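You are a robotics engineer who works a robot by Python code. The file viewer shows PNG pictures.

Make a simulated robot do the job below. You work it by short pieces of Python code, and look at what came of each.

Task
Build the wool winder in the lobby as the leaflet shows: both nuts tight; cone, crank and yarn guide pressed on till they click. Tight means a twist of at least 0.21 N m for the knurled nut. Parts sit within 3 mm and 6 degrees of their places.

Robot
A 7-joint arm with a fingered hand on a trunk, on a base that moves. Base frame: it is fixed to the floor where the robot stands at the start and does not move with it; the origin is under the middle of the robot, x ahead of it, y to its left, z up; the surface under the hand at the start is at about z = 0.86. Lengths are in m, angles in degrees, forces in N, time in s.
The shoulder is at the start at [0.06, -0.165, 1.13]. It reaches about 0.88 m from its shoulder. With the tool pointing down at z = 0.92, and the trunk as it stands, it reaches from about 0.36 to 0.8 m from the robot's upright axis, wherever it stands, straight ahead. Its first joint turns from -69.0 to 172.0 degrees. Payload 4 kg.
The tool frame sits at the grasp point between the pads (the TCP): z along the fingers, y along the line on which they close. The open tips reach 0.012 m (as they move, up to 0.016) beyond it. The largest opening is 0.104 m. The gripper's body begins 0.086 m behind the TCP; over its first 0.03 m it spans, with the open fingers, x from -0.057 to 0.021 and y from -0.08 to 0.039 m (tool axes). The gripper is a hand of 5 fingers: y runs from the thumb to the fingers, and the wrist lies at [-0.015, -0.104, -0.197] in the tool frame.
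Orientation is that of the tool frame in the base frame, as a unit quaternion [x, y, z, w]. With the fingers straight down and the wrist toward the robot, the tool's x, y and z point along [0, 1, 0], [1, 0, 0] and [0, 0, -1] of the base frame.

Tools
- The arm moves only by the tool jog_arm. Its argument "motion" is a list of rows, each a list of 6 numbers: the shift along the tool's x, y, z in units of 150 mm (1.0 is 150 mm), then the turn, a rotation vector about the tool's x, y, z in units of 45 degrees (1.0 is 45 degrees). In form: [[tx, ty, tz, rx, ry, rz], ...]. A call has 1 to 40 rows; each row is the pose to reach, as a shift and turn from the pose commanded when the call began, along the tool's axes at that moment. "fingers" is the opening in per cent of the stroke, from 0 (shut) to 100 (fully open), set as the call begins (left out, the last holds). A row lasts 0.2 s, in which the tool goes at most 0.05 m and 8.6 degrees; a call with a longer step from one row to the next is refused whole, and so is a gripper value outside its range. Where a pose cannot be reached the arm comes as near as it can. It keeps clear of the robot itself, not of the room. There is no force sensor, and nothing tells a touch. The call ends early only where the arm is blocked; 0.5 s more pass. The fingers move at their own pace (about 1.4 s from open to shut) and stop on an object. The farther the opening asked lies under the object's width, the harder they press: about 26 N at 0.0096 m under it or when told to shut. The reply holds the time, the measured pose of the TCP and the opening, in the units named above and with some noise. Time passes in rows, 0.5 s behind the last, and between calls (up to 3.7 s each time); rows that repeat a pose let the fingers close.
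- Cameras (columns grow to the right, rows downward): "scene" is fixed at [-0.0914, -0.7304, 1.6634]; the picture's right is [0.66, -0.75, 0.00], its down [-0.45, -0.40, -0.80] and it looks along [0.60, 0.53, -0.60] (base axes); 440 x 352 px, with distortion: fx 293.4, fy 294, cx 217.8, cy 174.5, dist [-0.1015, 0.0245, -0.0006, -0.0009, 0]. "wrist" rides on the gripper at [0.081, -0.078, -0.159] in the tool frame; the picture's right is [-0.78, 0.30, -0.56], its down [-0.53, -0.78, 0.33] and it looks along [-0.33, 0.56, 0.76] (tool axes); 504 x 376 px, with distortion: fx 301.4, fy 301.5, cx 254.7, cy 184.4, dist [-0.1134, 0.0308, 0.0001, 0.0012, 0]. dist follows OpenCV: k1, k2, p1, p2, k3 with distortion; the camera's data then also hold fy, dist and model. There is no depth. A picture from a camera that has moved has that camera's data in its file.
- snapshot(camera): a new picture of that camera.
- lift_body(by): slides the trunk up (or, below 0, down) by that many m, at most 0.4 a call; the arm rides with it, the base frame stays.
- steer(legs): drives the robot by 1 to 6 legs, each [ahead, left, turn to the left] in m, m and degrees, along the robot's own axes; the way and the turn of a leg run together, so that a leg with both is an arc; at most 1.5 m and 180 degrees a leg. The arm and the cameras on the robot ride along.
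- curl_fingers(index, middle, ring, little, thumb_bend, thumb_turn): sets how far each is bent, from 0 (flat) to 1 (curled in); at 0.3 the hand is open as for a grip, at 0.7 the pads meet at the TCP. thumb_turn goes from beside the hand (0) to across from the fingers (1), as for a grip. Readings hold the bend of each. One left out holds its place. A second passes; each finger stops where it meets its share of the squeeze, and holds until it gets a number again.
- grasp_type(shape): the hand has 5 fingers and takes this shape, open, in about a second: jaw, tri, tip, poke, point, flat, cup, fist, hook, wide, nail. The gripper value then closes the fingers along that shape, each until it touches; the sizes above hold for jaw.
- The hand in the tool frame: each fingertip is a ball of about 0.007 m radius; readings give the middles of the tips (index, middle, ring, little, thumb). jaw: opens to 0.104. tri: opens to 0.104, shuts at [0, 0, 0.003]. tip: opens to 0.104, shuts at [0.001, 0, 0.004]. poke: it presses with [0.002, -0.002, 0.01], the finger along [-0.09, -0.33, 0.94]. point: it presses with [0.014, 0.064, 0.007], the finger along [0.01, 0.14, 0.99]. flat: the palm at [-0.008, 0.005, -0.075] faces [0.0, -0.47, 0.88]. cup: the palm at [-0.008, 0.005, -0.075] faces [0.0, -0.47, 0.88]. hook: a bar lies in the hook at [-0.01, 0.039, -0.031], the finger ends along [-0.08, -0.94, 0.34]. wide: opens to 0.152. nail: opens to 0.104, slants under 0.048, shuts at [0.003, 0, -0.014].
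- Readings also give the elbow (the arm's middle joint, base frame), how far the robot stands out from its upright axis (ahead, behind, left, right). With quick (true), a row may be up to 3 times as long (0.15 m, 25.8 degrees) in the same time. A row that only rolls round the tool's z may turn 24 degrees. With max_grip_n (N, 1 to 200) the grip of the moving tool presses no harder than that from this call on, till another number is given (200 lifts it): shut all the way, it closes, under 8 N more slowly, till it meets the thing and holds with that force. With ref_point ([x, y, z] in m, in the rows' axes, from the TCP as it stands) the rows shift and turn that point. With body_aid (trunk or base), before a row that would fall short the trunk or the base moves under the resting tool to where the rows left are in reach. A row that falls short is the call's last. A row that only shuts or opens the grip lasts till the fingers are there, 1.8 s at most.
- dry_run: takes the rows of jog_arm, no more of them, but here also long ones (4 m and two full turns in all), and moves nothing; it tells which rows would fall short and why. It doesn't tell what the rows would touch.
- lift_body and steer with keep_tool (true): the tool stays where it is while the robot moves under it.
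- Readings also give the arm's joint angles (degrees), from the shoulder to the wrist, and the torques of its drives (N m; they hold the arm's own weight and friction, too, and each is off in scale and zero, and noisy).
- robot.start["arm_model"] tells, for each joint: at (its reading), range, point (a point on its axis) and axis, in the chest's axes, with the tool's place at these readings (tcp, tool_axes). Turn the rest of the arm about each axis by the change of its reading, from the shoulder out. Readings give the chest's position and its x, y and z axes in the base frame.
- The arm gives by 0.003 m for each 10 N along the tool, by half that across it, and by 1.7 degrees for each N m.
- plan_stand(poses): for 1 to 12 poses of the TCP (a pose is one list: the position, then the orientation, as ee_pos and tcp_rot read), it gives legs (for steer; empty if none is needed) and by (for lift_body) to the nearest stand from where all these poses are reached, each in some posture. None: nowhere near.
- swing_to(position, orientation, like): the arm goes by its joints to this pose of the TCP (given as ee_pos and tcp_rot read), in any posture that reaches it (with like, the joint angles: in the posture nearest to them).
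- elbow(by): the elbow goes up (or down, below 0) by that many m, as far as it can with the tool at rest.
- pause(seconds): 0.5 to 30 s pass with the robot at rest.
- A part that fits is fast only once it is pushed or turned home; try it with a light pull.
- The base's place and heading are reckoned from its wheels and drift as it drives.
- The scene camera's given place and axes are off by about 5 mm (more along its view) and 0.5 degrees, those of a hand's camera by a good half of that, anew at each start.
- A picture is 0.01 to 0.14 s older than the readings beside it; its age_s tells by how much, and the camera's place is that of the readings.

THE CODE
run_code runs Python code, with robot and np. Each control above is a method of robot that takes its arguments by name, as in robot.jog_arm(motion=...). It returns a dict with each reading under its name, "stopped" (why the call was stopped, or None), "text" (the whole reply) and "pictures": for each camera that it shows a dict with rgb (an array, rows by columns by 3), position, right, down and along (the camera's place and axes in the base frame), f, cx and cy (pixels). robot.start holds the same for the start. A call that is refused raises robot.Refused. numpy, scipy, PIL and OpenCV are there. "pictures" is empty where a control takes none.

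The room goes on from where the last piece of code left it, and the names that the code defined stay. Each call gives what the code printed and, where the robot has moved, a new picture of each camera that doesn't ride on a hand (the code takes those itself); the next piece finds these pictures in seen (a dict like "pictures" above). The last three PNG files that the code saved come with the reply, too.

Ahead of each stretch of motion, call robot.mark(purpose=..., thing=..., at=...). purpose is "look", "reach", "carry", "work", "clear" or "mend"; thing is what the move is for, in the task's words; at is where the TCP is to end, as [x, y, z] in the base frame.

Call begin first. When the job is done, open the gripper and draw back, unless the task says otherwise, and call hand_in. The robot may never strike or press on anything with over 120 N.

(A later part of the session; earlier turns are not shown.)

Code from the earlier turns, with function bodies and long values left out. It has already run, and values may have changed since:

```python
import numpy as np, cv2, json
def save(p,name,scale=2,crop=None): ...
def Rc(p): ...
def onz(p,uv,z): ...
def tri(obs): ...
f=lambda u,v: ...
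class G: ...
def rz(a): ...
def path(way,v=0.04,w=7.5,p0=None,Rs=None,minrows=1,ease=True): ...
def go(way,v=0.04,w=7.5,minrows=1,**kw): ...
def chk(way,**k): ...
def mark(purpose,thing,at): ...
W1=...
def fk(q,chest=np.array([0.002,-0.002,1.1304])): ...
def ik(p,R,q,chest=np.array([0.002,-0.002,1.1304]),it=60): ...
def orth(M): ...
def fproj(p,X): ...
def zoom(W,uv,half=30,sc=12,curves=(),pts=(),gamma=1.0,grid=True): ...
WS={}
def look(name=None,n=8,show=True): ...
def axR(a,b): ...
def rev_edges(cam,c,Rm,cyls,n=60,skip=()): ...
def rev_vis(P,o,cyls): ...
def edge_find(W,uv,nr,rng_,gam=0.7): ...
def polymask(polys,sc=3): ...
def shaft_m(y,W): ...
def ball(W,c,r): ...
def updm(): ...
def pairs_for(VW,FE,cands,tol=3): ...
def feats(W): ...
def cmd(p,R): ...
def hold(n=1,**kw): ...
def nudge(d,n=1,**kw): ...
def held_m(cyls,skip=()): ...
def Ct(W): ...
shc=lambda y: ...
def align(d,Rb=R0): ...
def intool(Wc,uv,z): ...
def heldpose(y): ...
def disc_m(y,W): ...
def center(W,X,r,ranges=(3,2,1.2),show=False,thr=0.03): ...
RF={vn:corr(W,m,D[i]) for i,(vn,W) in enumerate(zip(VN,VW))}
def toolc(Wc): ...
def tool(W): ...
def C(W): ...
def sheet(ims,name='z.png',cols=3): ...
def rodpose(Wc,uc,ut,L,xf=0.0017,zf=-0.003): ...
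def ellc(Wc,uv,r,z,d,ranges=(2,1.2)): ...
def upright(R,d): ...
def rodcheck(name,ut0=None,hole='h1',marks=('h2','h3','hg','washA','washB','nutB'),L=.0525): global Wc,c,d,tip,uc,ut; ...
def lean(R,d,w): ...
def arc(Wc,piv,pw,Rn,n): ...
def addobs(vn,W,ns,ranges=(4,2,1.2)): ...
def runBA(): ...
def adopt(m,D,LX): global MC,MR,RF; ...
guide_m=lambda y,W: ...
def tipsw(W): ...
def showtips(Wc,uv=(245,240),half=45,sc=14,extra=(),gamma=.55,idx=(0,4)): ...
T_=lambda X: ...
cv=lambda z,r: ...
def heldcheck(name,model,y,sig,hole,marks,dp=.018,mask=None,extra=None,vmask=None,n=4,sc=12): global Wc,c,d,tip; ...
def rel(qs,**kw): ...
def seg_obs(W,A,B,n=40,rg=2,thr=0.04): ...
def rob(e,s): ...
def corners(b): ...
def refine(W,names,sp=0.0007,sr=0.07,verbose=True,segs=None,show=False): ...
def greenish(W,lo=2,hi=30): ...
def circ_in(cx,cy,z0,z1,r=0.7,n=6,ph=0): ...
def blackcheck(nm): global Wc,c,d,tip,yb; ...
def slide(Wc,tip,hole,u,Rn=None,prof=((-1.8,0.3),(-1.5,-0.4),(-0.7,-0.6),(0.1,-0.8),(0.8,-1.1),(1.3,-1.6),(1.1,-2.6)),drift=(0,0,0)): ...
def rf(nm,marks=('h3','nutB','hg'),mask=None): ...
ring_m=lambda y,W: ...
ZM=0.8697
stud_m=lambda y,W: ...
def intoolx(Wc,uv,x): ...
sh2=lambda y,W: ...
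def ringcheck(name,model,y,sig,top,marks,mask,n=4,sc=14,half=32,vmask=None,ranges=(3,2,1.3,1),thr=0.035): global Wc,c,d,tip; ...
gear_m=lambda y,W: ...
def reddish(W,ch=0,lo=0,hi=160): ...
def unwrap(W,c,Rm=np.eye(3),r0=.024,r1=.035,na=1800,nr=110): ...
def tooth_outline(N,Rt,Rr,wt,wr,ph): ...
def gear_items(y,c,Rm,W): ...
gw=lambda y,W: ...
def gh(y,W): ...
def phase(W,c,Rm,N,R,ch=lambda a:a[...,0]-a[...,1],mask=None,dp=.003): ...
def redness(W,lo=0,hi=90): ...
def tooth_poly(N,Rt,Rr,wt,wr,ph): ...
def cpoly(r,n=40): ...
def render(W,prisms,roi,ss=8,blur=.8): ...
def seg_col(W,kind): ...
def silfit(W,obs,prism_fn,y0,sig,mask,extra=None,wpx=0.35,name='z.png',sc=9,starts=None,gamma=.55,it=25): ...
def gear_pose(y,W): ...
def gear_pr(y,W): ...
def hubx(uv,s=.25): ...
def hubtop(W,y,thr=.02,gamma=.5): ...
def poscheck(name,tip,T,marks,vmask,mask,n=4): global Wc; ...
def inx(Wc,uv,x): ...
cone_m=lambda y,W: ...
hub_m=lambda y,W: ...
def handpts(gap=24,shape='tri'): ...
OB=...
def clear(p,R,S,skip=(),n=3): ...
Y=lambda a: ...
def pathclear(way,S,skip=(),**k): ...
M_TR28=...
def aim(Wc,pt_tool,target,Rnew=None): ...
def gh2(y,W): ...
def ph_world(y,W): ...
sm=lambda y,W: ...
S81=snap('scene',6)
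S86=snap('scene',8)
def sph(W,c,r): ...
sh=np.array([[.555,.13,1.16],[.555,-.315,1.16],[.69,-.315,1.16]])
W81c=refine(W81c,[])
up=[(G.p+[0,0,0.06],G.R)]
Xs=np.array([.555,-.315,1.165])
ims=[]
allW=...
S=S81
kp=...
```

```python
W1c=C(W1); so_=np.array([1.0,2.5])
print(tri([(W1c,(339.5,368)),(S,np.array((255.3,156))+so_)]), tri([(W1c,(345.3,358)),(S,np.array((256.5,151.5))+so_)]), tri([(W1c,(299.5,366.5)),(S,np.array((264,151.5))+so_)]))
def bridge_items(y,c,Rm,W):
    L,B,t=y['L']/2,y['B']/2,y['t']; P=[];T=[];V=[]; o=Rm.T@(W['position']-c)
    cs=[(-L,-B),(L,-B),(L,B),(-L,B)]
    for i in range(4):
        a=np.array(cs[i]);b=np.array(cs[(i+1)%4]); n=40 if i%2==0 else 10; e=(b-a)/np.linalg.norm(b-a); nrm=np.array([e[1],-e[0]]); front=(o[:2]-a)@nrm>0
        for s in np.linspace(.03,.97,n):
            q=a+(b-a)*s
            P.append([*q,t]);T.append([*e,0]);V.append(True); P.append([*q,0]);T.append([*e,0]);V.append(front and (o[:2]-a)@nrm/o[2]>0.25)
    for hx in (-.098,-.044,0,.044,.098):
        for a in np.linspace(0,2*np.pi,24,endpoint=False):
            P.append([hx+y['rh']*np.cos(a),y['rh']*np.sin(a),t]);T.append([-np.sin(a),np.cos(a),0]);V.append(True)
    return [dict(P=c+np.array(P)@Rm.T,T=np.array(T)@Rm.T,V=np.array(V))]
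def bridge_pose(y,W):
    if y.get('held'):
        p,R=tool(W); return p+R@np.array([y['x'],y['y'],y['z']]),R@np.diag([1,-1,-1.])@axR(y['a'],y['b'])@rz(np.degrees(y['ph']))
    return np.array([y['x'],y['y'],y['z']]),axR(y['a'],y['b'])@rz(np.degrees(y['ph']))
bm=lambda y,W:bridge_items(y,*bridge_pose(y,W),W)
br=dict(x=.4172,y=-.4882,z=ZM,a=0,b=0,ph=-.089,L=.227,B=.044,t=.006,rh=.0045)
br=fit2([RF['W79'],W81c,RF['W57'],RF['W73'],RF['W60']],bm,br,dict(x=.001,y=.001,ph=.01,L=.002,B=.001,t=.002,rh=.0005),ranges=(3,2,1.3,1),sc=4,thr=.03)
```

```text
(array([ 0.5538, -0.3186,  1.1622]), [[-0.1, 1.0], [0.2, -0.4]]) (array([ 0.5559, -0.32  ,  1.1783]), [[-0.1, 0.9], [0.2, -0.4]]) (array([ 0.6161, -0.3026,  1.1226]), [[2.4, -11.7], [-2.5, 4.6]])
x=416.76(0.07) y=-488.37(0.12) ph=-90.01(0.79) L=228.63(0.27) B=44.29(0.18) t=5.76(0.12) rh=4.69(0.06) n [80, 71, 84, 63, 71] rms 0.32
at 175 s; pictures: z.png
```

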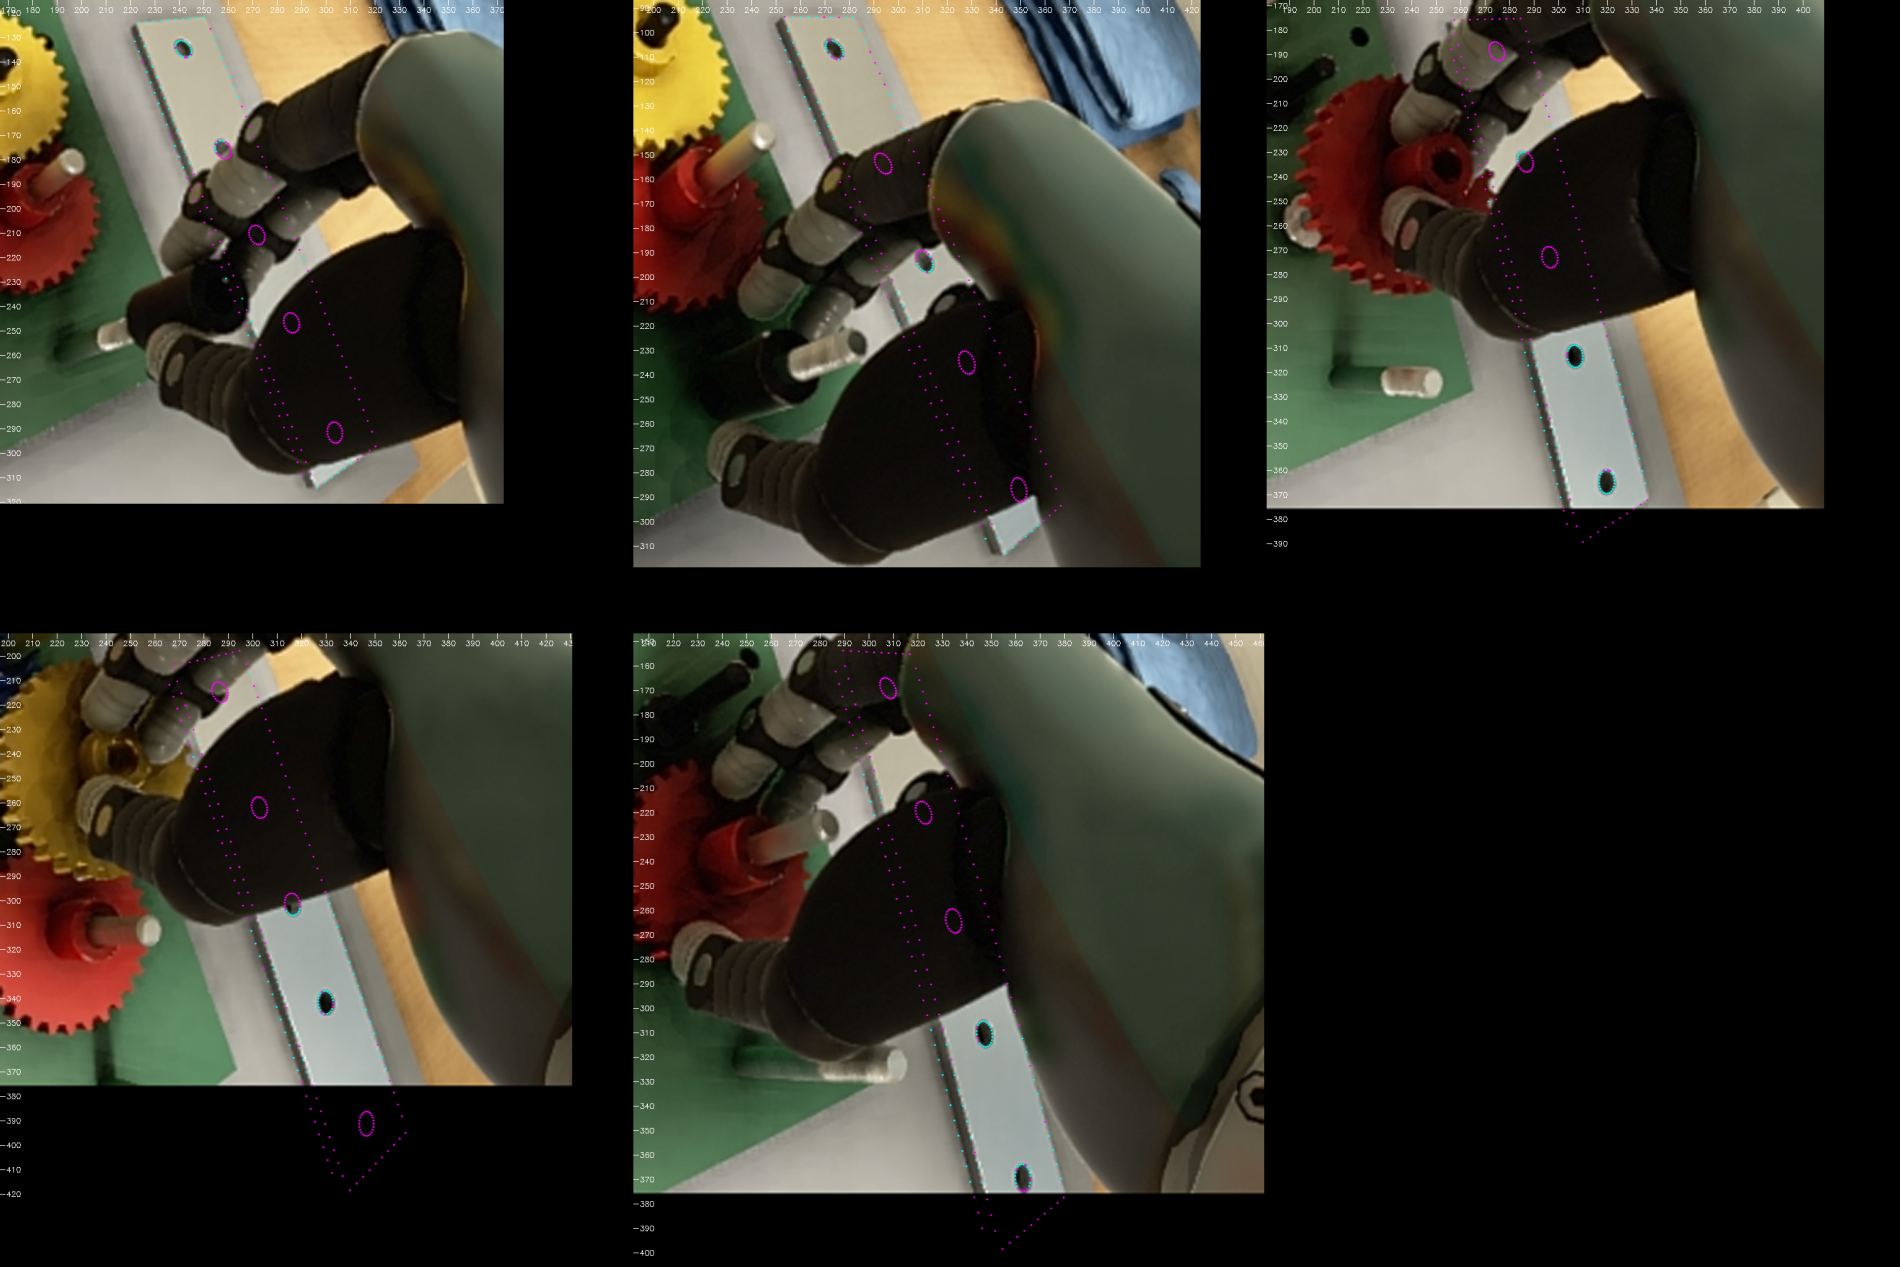

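```python
for k,q in (('W57',(1162,320)),('W79',(1045,158)),('W81',(1108,102))): print('room corner',onz(RF[k],f(*q),.865).round(3))
for z in (1.1,1.2,1.3,1.4,1.5): print(z,onz(S86,(343,226.5),z).round(3),onz(S86,(439,266),z).round(3),onz(S86,(229,351),z).round(3))
ims=[]
for k in ('W61','W77','W79','W57'):
    Wk=RF[k]; im=cv2.resize(Wk['rgb'],None,fx=1.85,fy=1.85,interpolation=cv2.INTER_CUBIC).copy()
    for z,col in ((1.1,(255,0,0)),(1.2,(255,128,0)),(1.3,(255,255,0)),(1.4,(0,255,0)),(1.5,(0,255,255))):
        X=onz(S86,(343,226.5),z); P=np.c_[np.tile(X[:2],(30,1)),np.linspace(0.5,z,30)]; cc=(P-Wk['position'])@Rc(Wk); ok=(cc[:,2]>.05)&(np.abs(cc[:,:2]/cc[:,2:]).max(1)<1.3)
        for u in fproj(Wk,P)[ok]: cv2.circle(im,(int(u[0]*1.85),int(u[1]*1.85)),2,col,-1)
    ims.append(im)
sheet(ims,cols=2); save(S86,'s.png',3)
```

```text
room corner [ 0.652 -0.897  0.865]
room corner [ 0.65  -0.894  0.865]
room corner [ 0.653 -0.897  0.865]
1.1 [ 0.521 -0.63   1.1  ] [ 0.551 -0.864  1.1  ] [ 0.087 -0.6    1.1  ]
1.2 [ 0.413 -0.648  1.2  ] [ 0.437 -0.84   1.2  ] [ 0.055 -0.623  1.2  ]
1.3 [ 0.304 -0.665  1.3  ] [ 0.323 -0.816  1.3  ] [ 0.024 -0.646  1.3  ]
1.4 [ 0.195 -0.683  1.4  ] [ 0.209 -0.793  1.4  ] [-0.008 -0.669  1.4  ]
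1.5 [ 0.086 -0.701  1.5  ] [ 0.095 -0.769  1.5  ] [-0.04  -0.693  1.5  ]
at 175 s; pictures: z.png, s.png
```

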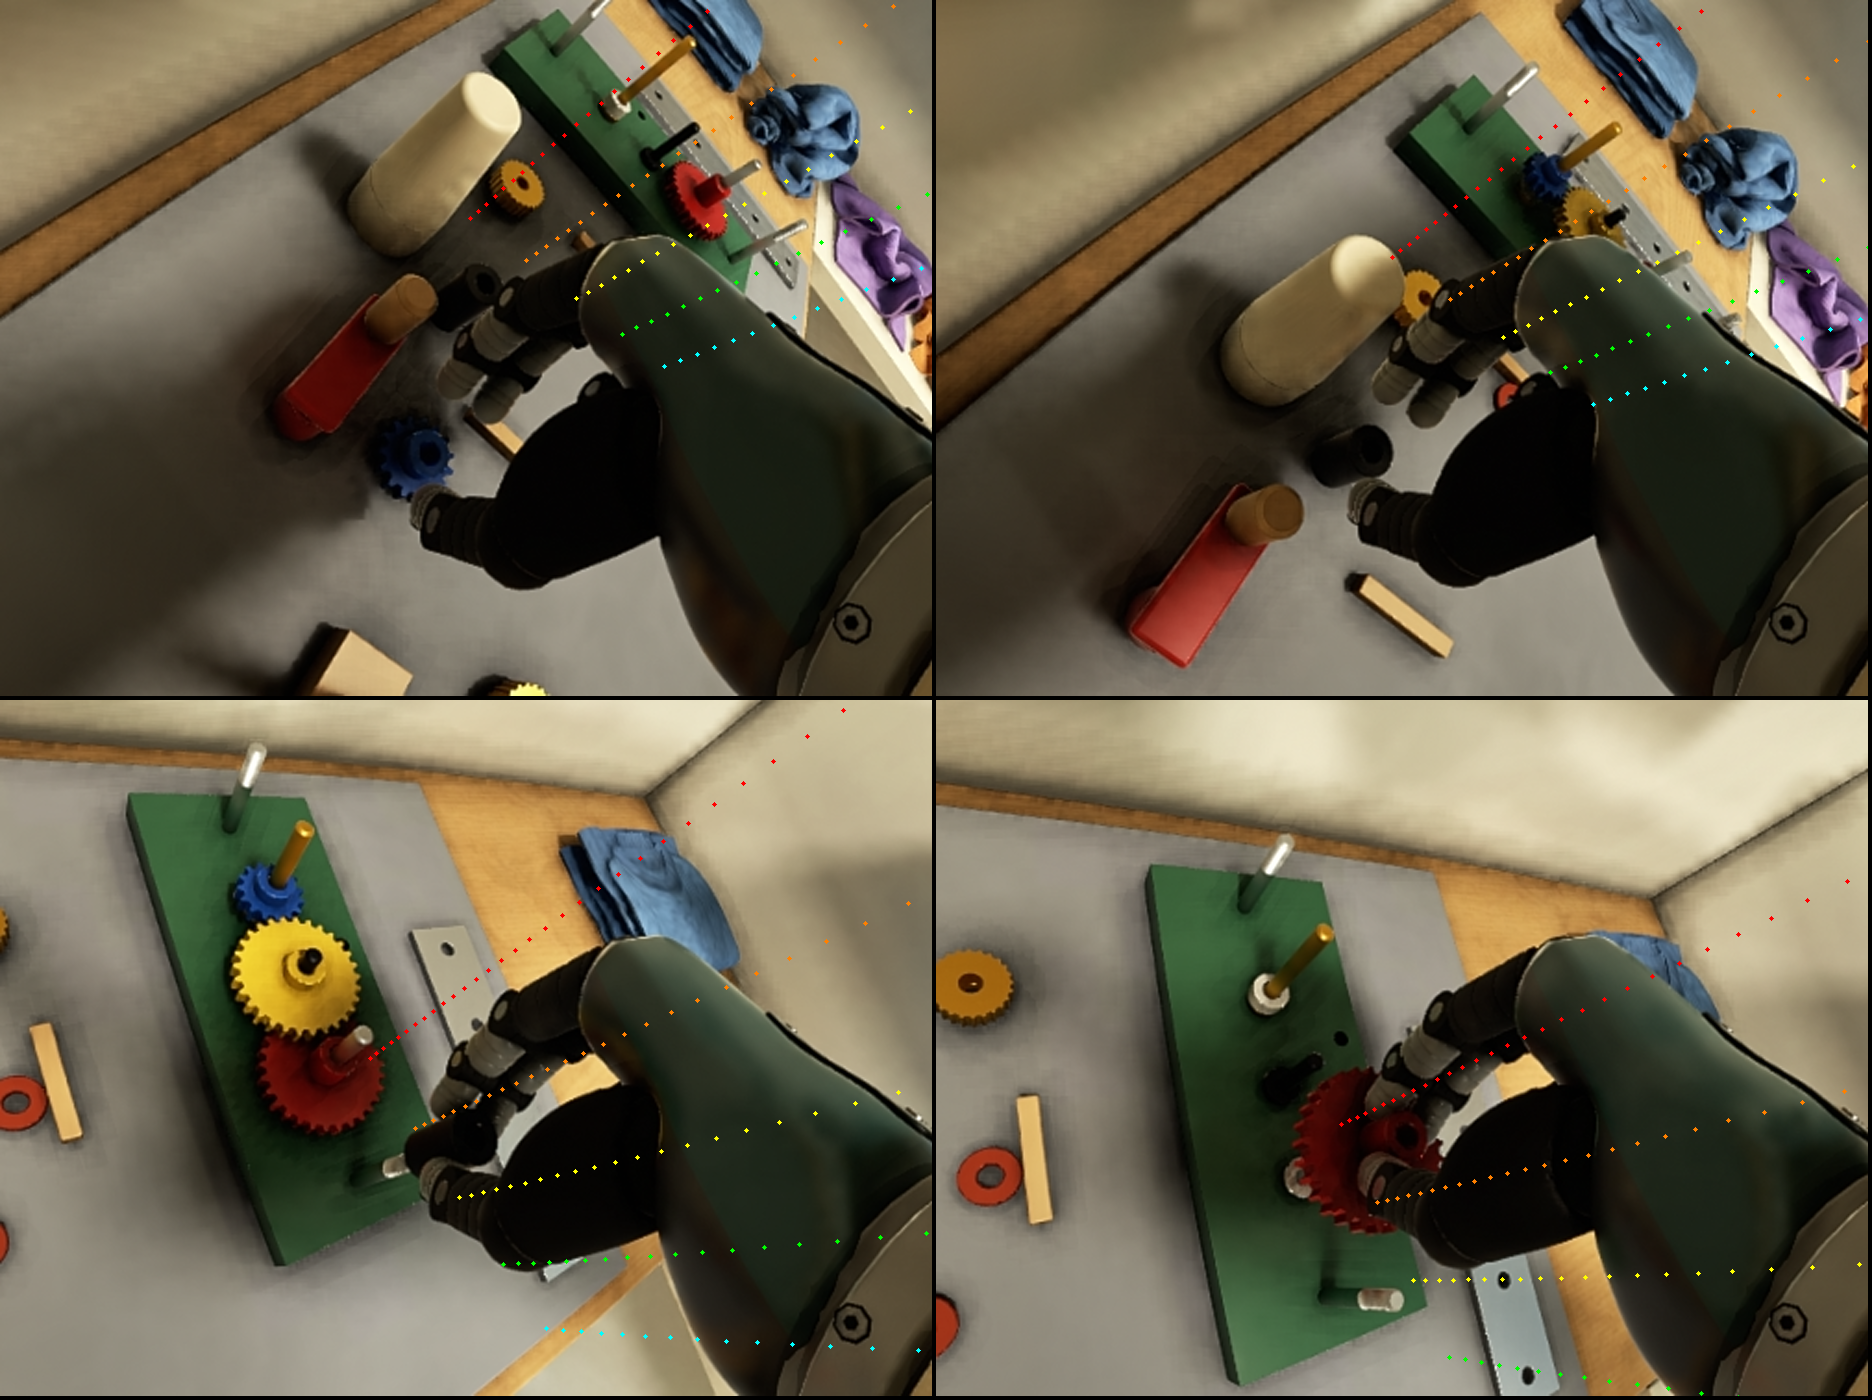

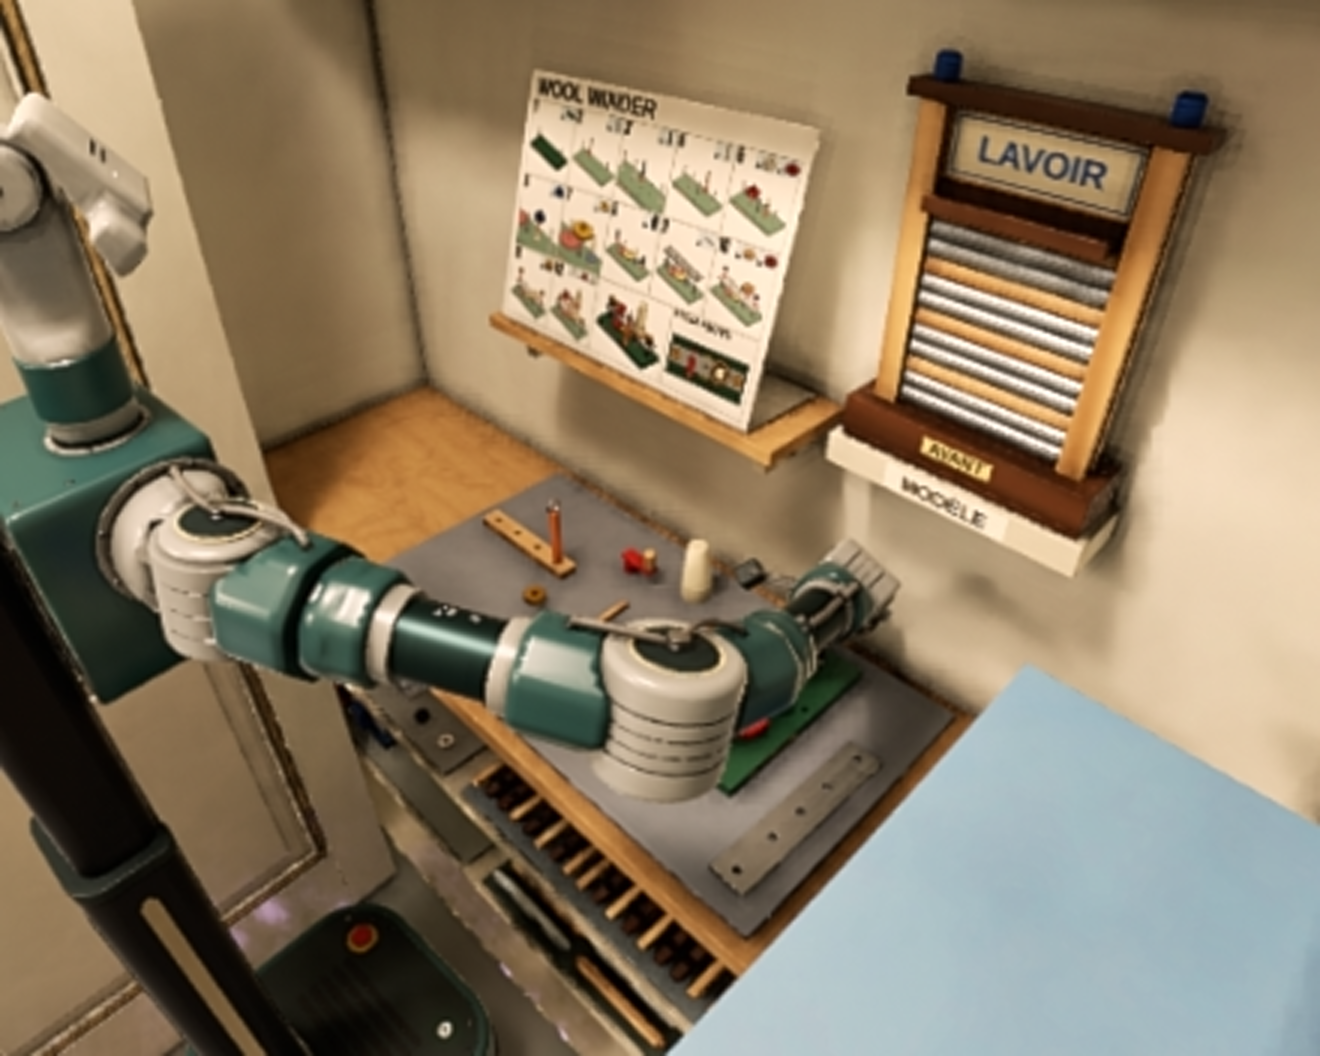

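```python
W53c=C(WS['W53'])
for x in (-.015,-.017,-.019): print('ring joint',x,(inx(RF['W54'],f(960,628),x)*1e3).round(1))
for x in (0,-.002): print('middle curled joint',x,(inx(W53c,f(850,680),x)*1e3).round(1))
print(np.round(WS['W53']['tips'],4)); print({k:G.last[k] for k in G.last if 'elbow' in k or 'chest' in k or 'bend' in k})
sheet([zoom(RF['W69'],(300,215),45,10,gamma=.5),zoom(W53c,(295,220),45,10,gamma=.5)])
```

```text
ring joint -0.015 [-15.   20.  -43.1]
ring joint -0.017 [-17.   22.1 -40.7]
ring joint -0.019 [-19.   24.1 -38.2]
middle curled joint 0 [  0.    2.2 -33.9]
middle curled joint -0.002 [ -2.    4.2 -30.8]
[[ 0.0023  0.0233 -0.014 ]
 [-0.0089 -0.0039 -0.0468]
 [-0.0245 -0.0083 -0.0567]
 [-0.0352 -0.0084 -0.0617]
 [ 0.0018 -0.0249 -0.014 ]]
{'bend': [0.59, 0.59, 0.97, 0.97, 0.6, 1.0], 'elbow': [0.2022, -0.4694, 1.2113], 'chest position': [0.0025, -0.0046, 1.2395], 'chest axes': [[1.0, -0.0001, -0.0023], [0.0001, 1.0, 0.004], [0.0023, -0.004, 1.0]]}
at 175 s; pictures: z.png
```

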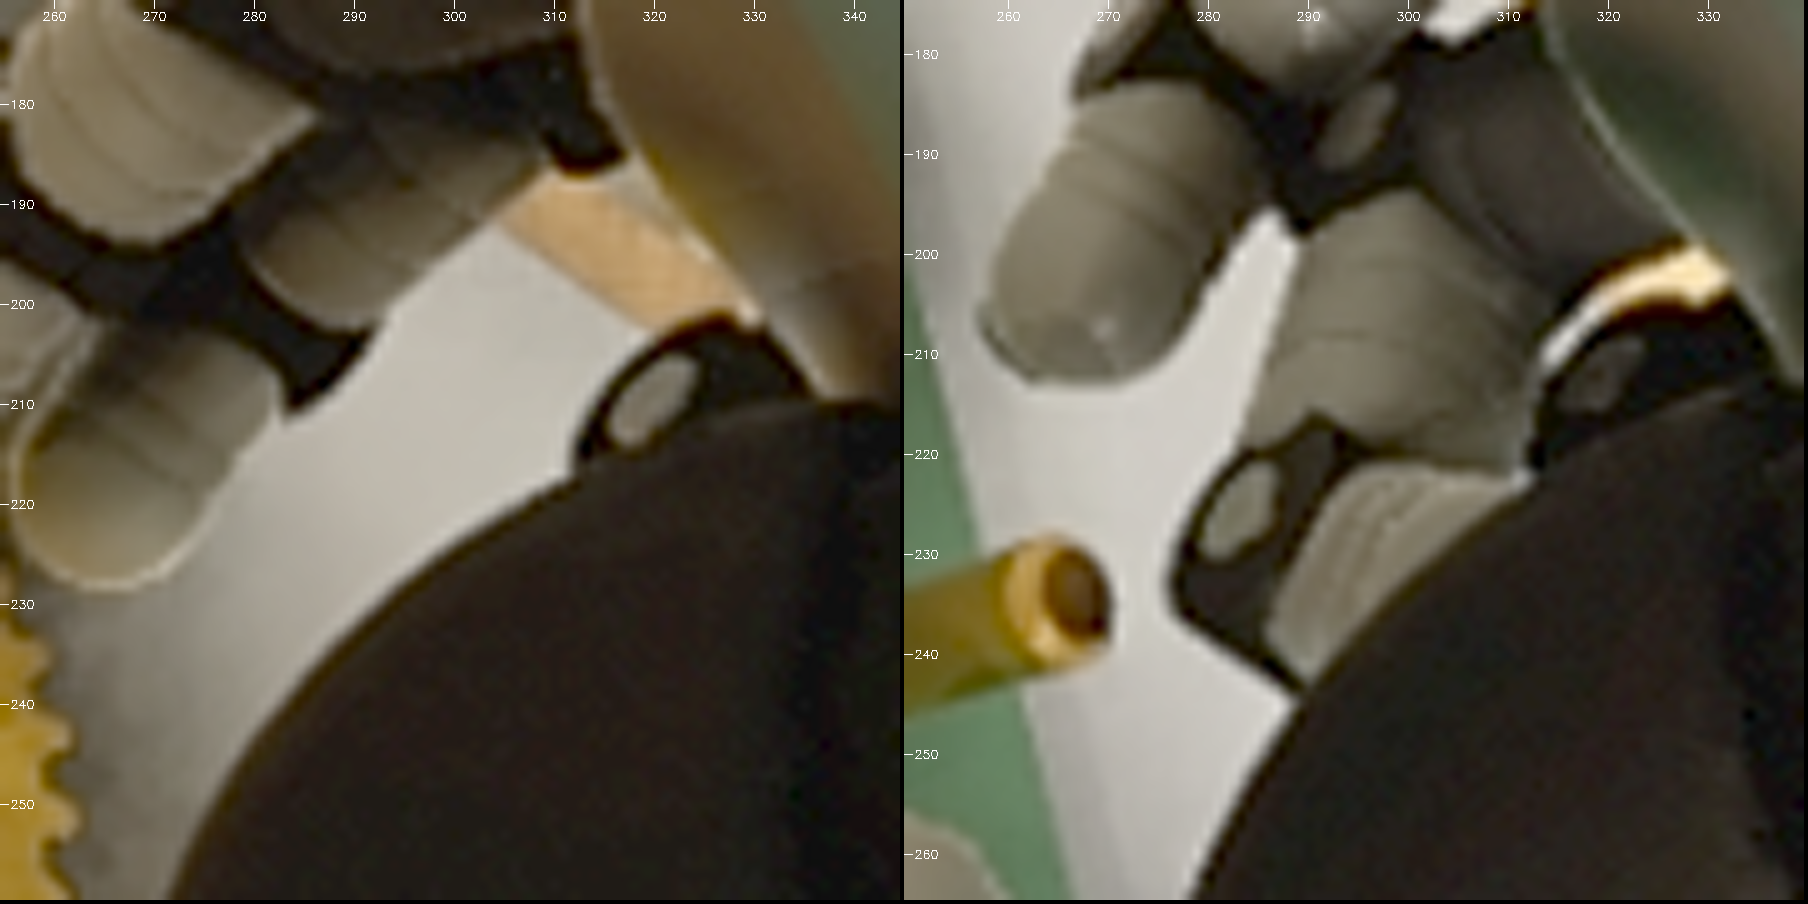

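```python
def handpts2(gap=24,shape='tri'):
    S=handpts(gap,shape)*1e3; keep=~((S[:,0]>55)|((S[:,0]<-20)&(S[:,2]>-80)))
    S=[list(s) for s in S[keep]]
    def cap(a,b,ra,rb,n=6):
        for s in np.linspace(0,1,n): S.append([*(np.array(a)*(1-s)+np.array(b)*s),ra*(1-s)+rb*s])
    cap((-25.5,27,-80),(-25.5,22,-41),10,9); cap((-25.5,22,-41),(-25.5,-1,-41),9,8); cap((-25.5,-1,-41),(-25.3,-7,-57),8,7)
    cap((-43,24,-82),(-41,18,-49),9,8); cap((-41,18,-49),(-38,-2,-48),8,7.5); cap((-38,-2,-48),(-36,-8,-62),7.5,7)
    S.append([85,-85,-168,18]); cap((85,-85,-168),(20,-90,-170),8,8); S.append([-15,-104,-197,58])
    return np.array(S)*1e-3
def clear(p,R,S,skip=(),n=3):
    P=np.array(p)+S[:,:3]@R.T; out=[]
    for k,(c,r,top) in OB.items():
        if k in skip: continue
        dr=np.hypot(P[:,0]-c[0],P[:,1]-c[1])-r; dz=P[:,2]-top
        dd=np.where((dr>0)|(dz>0),np.hypot(np.maximum(dr,0),np.maximum(dz,0)),np.maximum(dr,dz))-S[:,3]; out.append((round(dd.min()*1e3,1),k))
    def box(lo,hi): return (np.linalg.norm(np.maximum(np.maximum(np.array(lo)-P,P-np.array(hi)),0),axis=1)-S[:,3]).min()
    for nm,lo,hi in (('shelf',[.554,-.32,1.162],[.72,.13,1.5]),('bracket',[.565,-.295,1.13],[.72,-.26,1.17]),('shelf2',[.595,-.63,1.15],[.72,-.35,1.6]),('blue?',[0,-.9,1.13],[.46,-.64,1.5])): out.append((round(box(lo,hi)*1e3,1),nm))
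    out.append((round((.652+(P[:,1]+.897)*.06-P[:,0]-S[:,3]).min()*1e3,1),'wall'))
    return sorted([(float(a),b) for a,b in out])[:n]
def armpath(way,every=3):
    q=np.array(G.last['joint angles'] if 'joint angles' in G.last else [v for k,v in G.last.items() if 'joint' in k and 'torq' not in k][0]); ch=np.array(G.last['chest position'])
    for i,(p_,R_) in enumerate(path(way)):
        q,e=ik(p_,R_,q,ch,it=15); pts=fk(q,ch)[2]
        if i%every==0: print(q.round(),round(e,4),'elbow',pts[3].round(2),'wrist',pts[5].round(2))
    print(q.round(),round(e,4),'elbow',pts[3].round(2))
G.off=np.array([-0.3,1.5,0.5])*1e-3
RBr=Y(84.84); pbr=np.array([br['x'],br['y'],.881])
way1=[(G.p+[0,0,0.03],G.R),(G.p+[0,0,0.058],G.R)]
way2=[cmd([0.575,-0.41,0.975],Y(34)),cmd([0.51,-0.46,0.945],Y(58)),cmd(pbr+[0.025,0.002,0.036],Y(80)),cmd(pbr+[0,0,0.022],RBr)]
pathclear(way1+way2,handpts2(40)); armpath(way1+way2); r=chk(way1+way2+[cmd(pbr,RBr)])
```

```text
[(-7.1, 'blue?'), (11.4, 'brass'), (12.2, 'studF'), (22.1, 'shelf2'), (26.5, 'wall'), (43.4, 'black'), (49.6, 'steel')]
[ 76.  68. -90.  75. 110. -41. -32.] 0.0 elbow [ 0.2  -0.48  1.2 ] wrist [ 0.51 -0.45  1.13]
[ 67.  73. -73.  74. 113. -58. -50.] 0.0 elbow [ 0.17 -0.49  1.2 ] wrist [ 0.49 -0.51  1.17]
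[ 54.  74. -59.  66. 120. -73. -80.] 0.0 elbow [ 0.16 -0.49  1.18] wrist [ 0.46 -0.57  1.14]
[  42.   76.  -51.   64.  121.  -85. -103.] 0.0 elbow [ 0.14 -0.49  1.17] wrist [ 0.43 -0.59  1.11]
[  38.   77.  -49.   65.  121.  -85. -106.] 0.0 elbow [ 0.13 -0.49  1.17]
11 every row is in reach
at 175 s; pictures: scene
```

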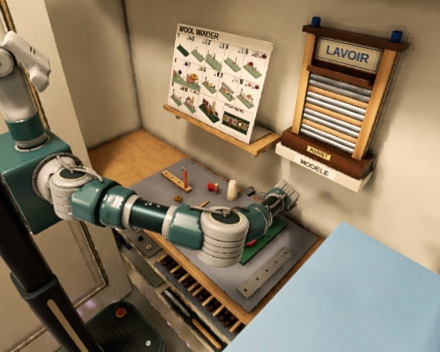

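```python
way2=[cmd([0.575,-0.41,0.973],Y(34)),cmd([0.51,-0.458,0.938],Y(58)),cmd(pbr+[0.03,0.006,0.028],Y(79)),cmd(pbr+[0,0,0.018],RBr)]
pathclear(way1+way2,handpts2(52))
go(way1,v=0.03)
mark('reach','bridge',pbr)
go(way2,v=0.035,fingers=53); print(G.last['elbow'])
```

```text
[(-0.9, 'blue?'), (13.0, 'brass'), (16.3, 'studF'), (22.2, 'shelf2'), (26.5, 'wall'), (34.3, 'black'), (43.7, 'steel')]
t 175.9 stop None pos [ 0.6003 -0.3832  0.9736] err mm [-1.5  0.2  2.4] rot [ 0.  -0.2 -0.2] gap 0.0272 q [89.8, 69.9, -101.5, 78.9, 111.3, -42.6, -28.7]
t 178.4 stop None pos [ 0.4165 -0.4918  0.8991] err mm [-0.6 -1.9  0.6] rot [-0.3 -0.3  0.1] gap 0.0532 q [72.1, 79.9, -94.2, 66.2, 133.1, -78.4, -110.6]
[0.1363, -0.4934, 1.2144]
at 178 s; pictures: scene
```

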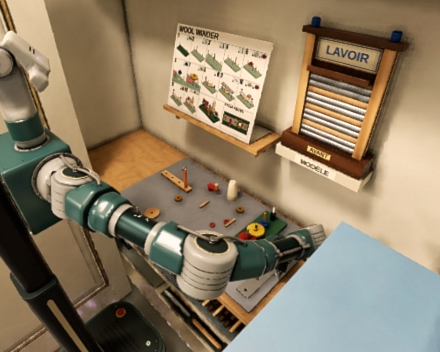

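```python
W=look('W87',n=8); print(np.round(G.last['fingertips'],4))
```

```text
tool [ 0.4171 -0.4904  0.9003] off mm [ 0.03 -0.57  1.83] rot [-0.43 -0.26  0.06]
[[ 0.0088  0.034   0.0042]
 [-0.0079  0.0361  0.0041]
 [-0.0244 -0.0067 -0.0562]
 [-0.0355 -0.009  -0.0628]
 [ 0.0003 -0.0345  0.0031]]
at 178 s; pictures: w.png
```

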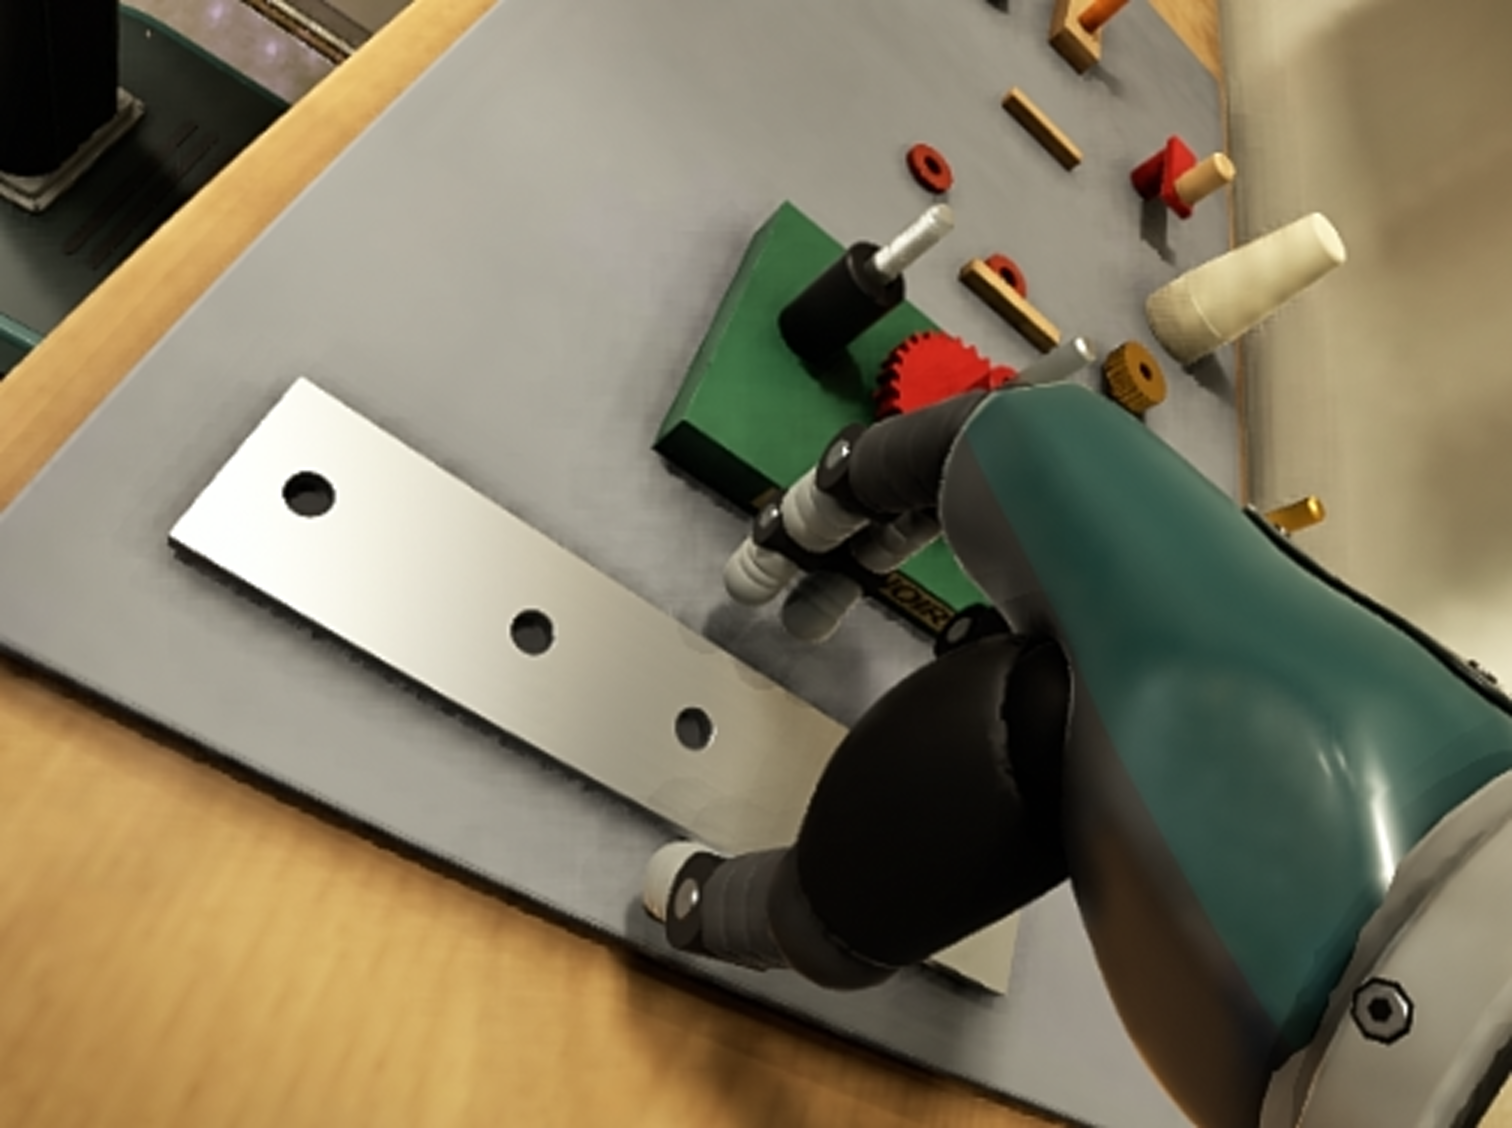

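```python
M_TR53=polymask([[(720,570),(750,530),(755,505),(785,490),(815,465),(825,432),(860,422),(985,388),(1070,378),(1512,700),(1512,1128),(1190,1128),(1075,878),(900,965),(850,992),(790,972),(680,950),(640,905),(648,855),(680,838),(745,852),(795,845),(815,760),(870,700),(935,650),(945,610),(990,600),(945,540),(890,572),(862,595),(835,635),(800,642),(778,615),(785,590),(745,608)]])
W['mask']=M_TR53; Wc=refine(W,['nutB']); Wc['mask']=M_TR53; RF['W87']=Wc; p,R=tool(Wc); print((p-G.p)*1e3)
br=fit2([Wc],bm,dict(br,L=.228,B=.044,t=.006,rh=.0046),dict(x=.001,y=.001,ph=.01,rh=.0003,B=.0003,L=.001),ranges=(3,2,1.3,1),sc=4,thr=.03)
RBr=Y(90+np.degrees(br['ph']))
gp=np.array([0,0.0005,0.0103]); tg=np.array([br['x'],br['y'],ZM])
go([aim(Wc,gp,tg-np.array([-0.3e-3,0.6e-3,0.3e-3]),RBr)],v=0.007)
W=look('W88',n=4,show=False); W['mask']=M_TR53; Wg=refine(W,['nutB']); Wg['mask']=M_TR53; p,R=tool(Wg)
q=fit2([Wg],bm,br,dict(x=.001,y=.001,ph=.01),ranges=(2,1.3,1),sc=4,thr=.03)
print('centre in tool',R.T@(np.array([q['x'],q['y'],ZM])-p)*1e3,'off',(p-G.p)*1e3,'yaw err',np.degrees(np.arctan2(-R[1,0],-R[0,0])-q['ph'])); print(np.round(G.last['fingertips'],4))
```

```text
refine d [ 0.38 -1.29 -0.53 -0.03 -0.01 -0.02] sd [0.3  0.32 0.43] {'nutB': [0.0, -0.1]} [(9, -0.02), (5, -0.1), (22, -0.86)]
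[ 0.4491 -1.9632  1.273 ]
x=417.03(0.06) y=-488.10(0.06) ph=-92.02(0.84) rh=4.91(0.05) B=43.96(0.10) L=228.16(0.22) n [140] rms 0.25
t 179.7 stop None pos [ 0.4148 -0.4874  0.8822] err mm [-2.  -0.2  3.8] rot [ 0.  -0.1  0.4] gap 0.0541 q [69.6, 78.3, -94.4, 64.5, 134.7, -77.1, -112.4]
tool [ 0.4162 -0.4868  0.8817] off mm [-0.63  0.44  3.23] rot [-0.2  -0.17  0.3 ]
refine d [ 0.14 -0.61  0.21 -0.02 -0.   -0.08] sd [0.26 0.5  0.43] {'nutB': [0.1, 0.4]} [(8, -0.07), (24, -0.11)]
x=416.14(0.05) y=-488.00(0.04) ph=-93.36(0.62) n [151] rms 0.25
centre in tool [ 0.2267 -0.5197 12.1428] off [-0.4051 -0.3234  3.4173] yaw err 0.2620318583718682
[[ 0.0088  0.034   0.0042]
 [-0.0073  0.0331  0.0043]
 [-0.0244 -0.0067 -0.0562]
 [-0.0355 -0.009  -0.0628]
 [-0.0003 -0.0359  0.0025]]
at 180 s; pictures: scene, z.png
```

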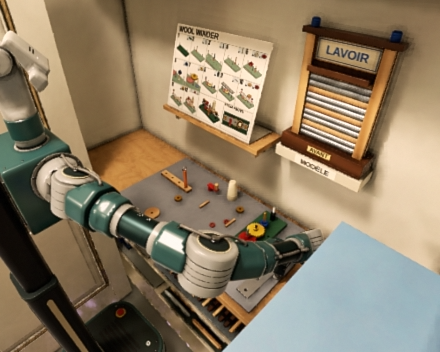

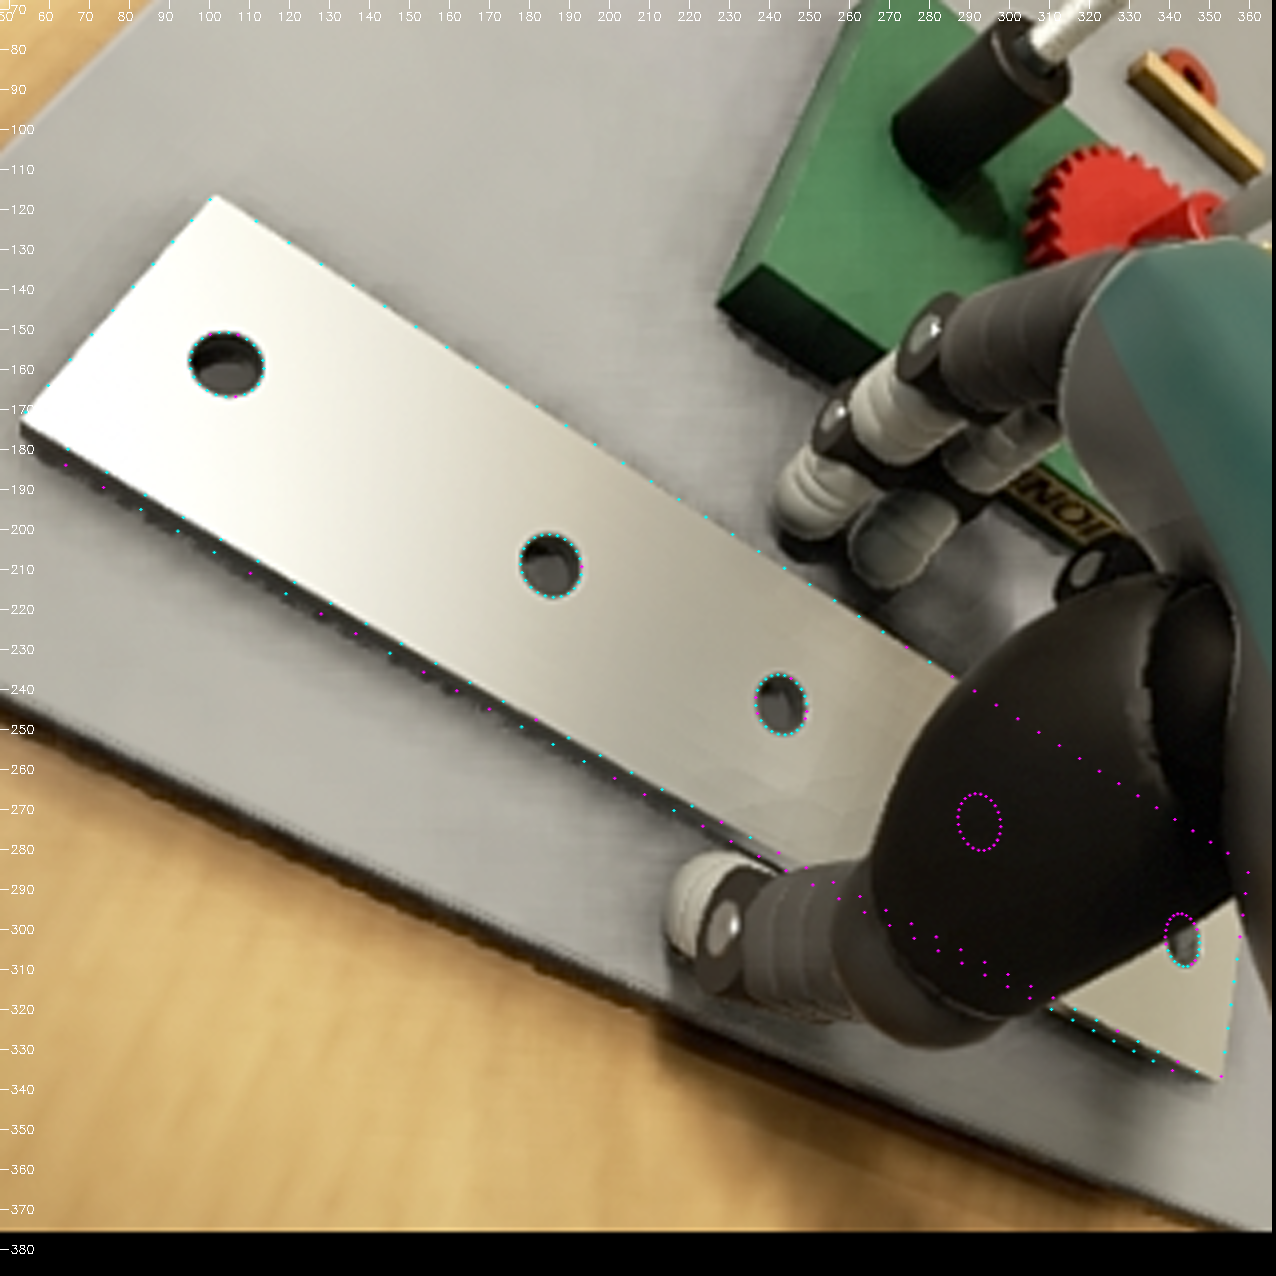

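```python
hold(2,fingers=32,max_grip_n=14); print(np.round(G.last['fingertips'],4))
mark('carry','bridge',[.5074,-.376,.932])
rel([(0,0,3),(0,0,7),(0,0,12)]); print(np.round(G.last['fingertips'],4))
W=look('W89',n=4)
```

```text
t 180.6 stop None pos [ 0.416  -0.4889  0.8843] err mm [-0.8 -1.7  5.9] rot [-0.3 -0.3  0.2] gap 0.0384 q [69.9, 78.4, -94.4, 64.6, 134.4, -77.2, -112.1]
[[ 0.0083  0.0234  0.0029]
 [-0.0086  0.0236  0.002 ]
 [-0.0253 -0.0073 -0.059 ]
 [-0.036  -0.0084 -0.0649]
 [ 0.0003 -0.0222  0.0008]]
t 181.7 stop None pos [ 0.416  -0.4867  0.8911] err mm [-0.8  0.5  0.7] rot [-0.1 -0.1  0.3] gap 0.0343 q [70.5, 79.2, -93.7, 65.7, 133.7, -78.0, -110.9]
[[ 0.0077  0.0224  0.0036]
 [-0.0089  0.0236  0.0025]
 [-0.0249 -0.0058 -0.0613]
 [-0.0363 -0.0068 -0.0651]
 [ 0.0001 -0.0234  0.0023]]
tool [ 0.4167 -0.4865  0.8916] off mm [-0.13  0.71  1.21] rot [-0.28 -0.02  0.29]
at 182 s; pictures: scene, w.png
```

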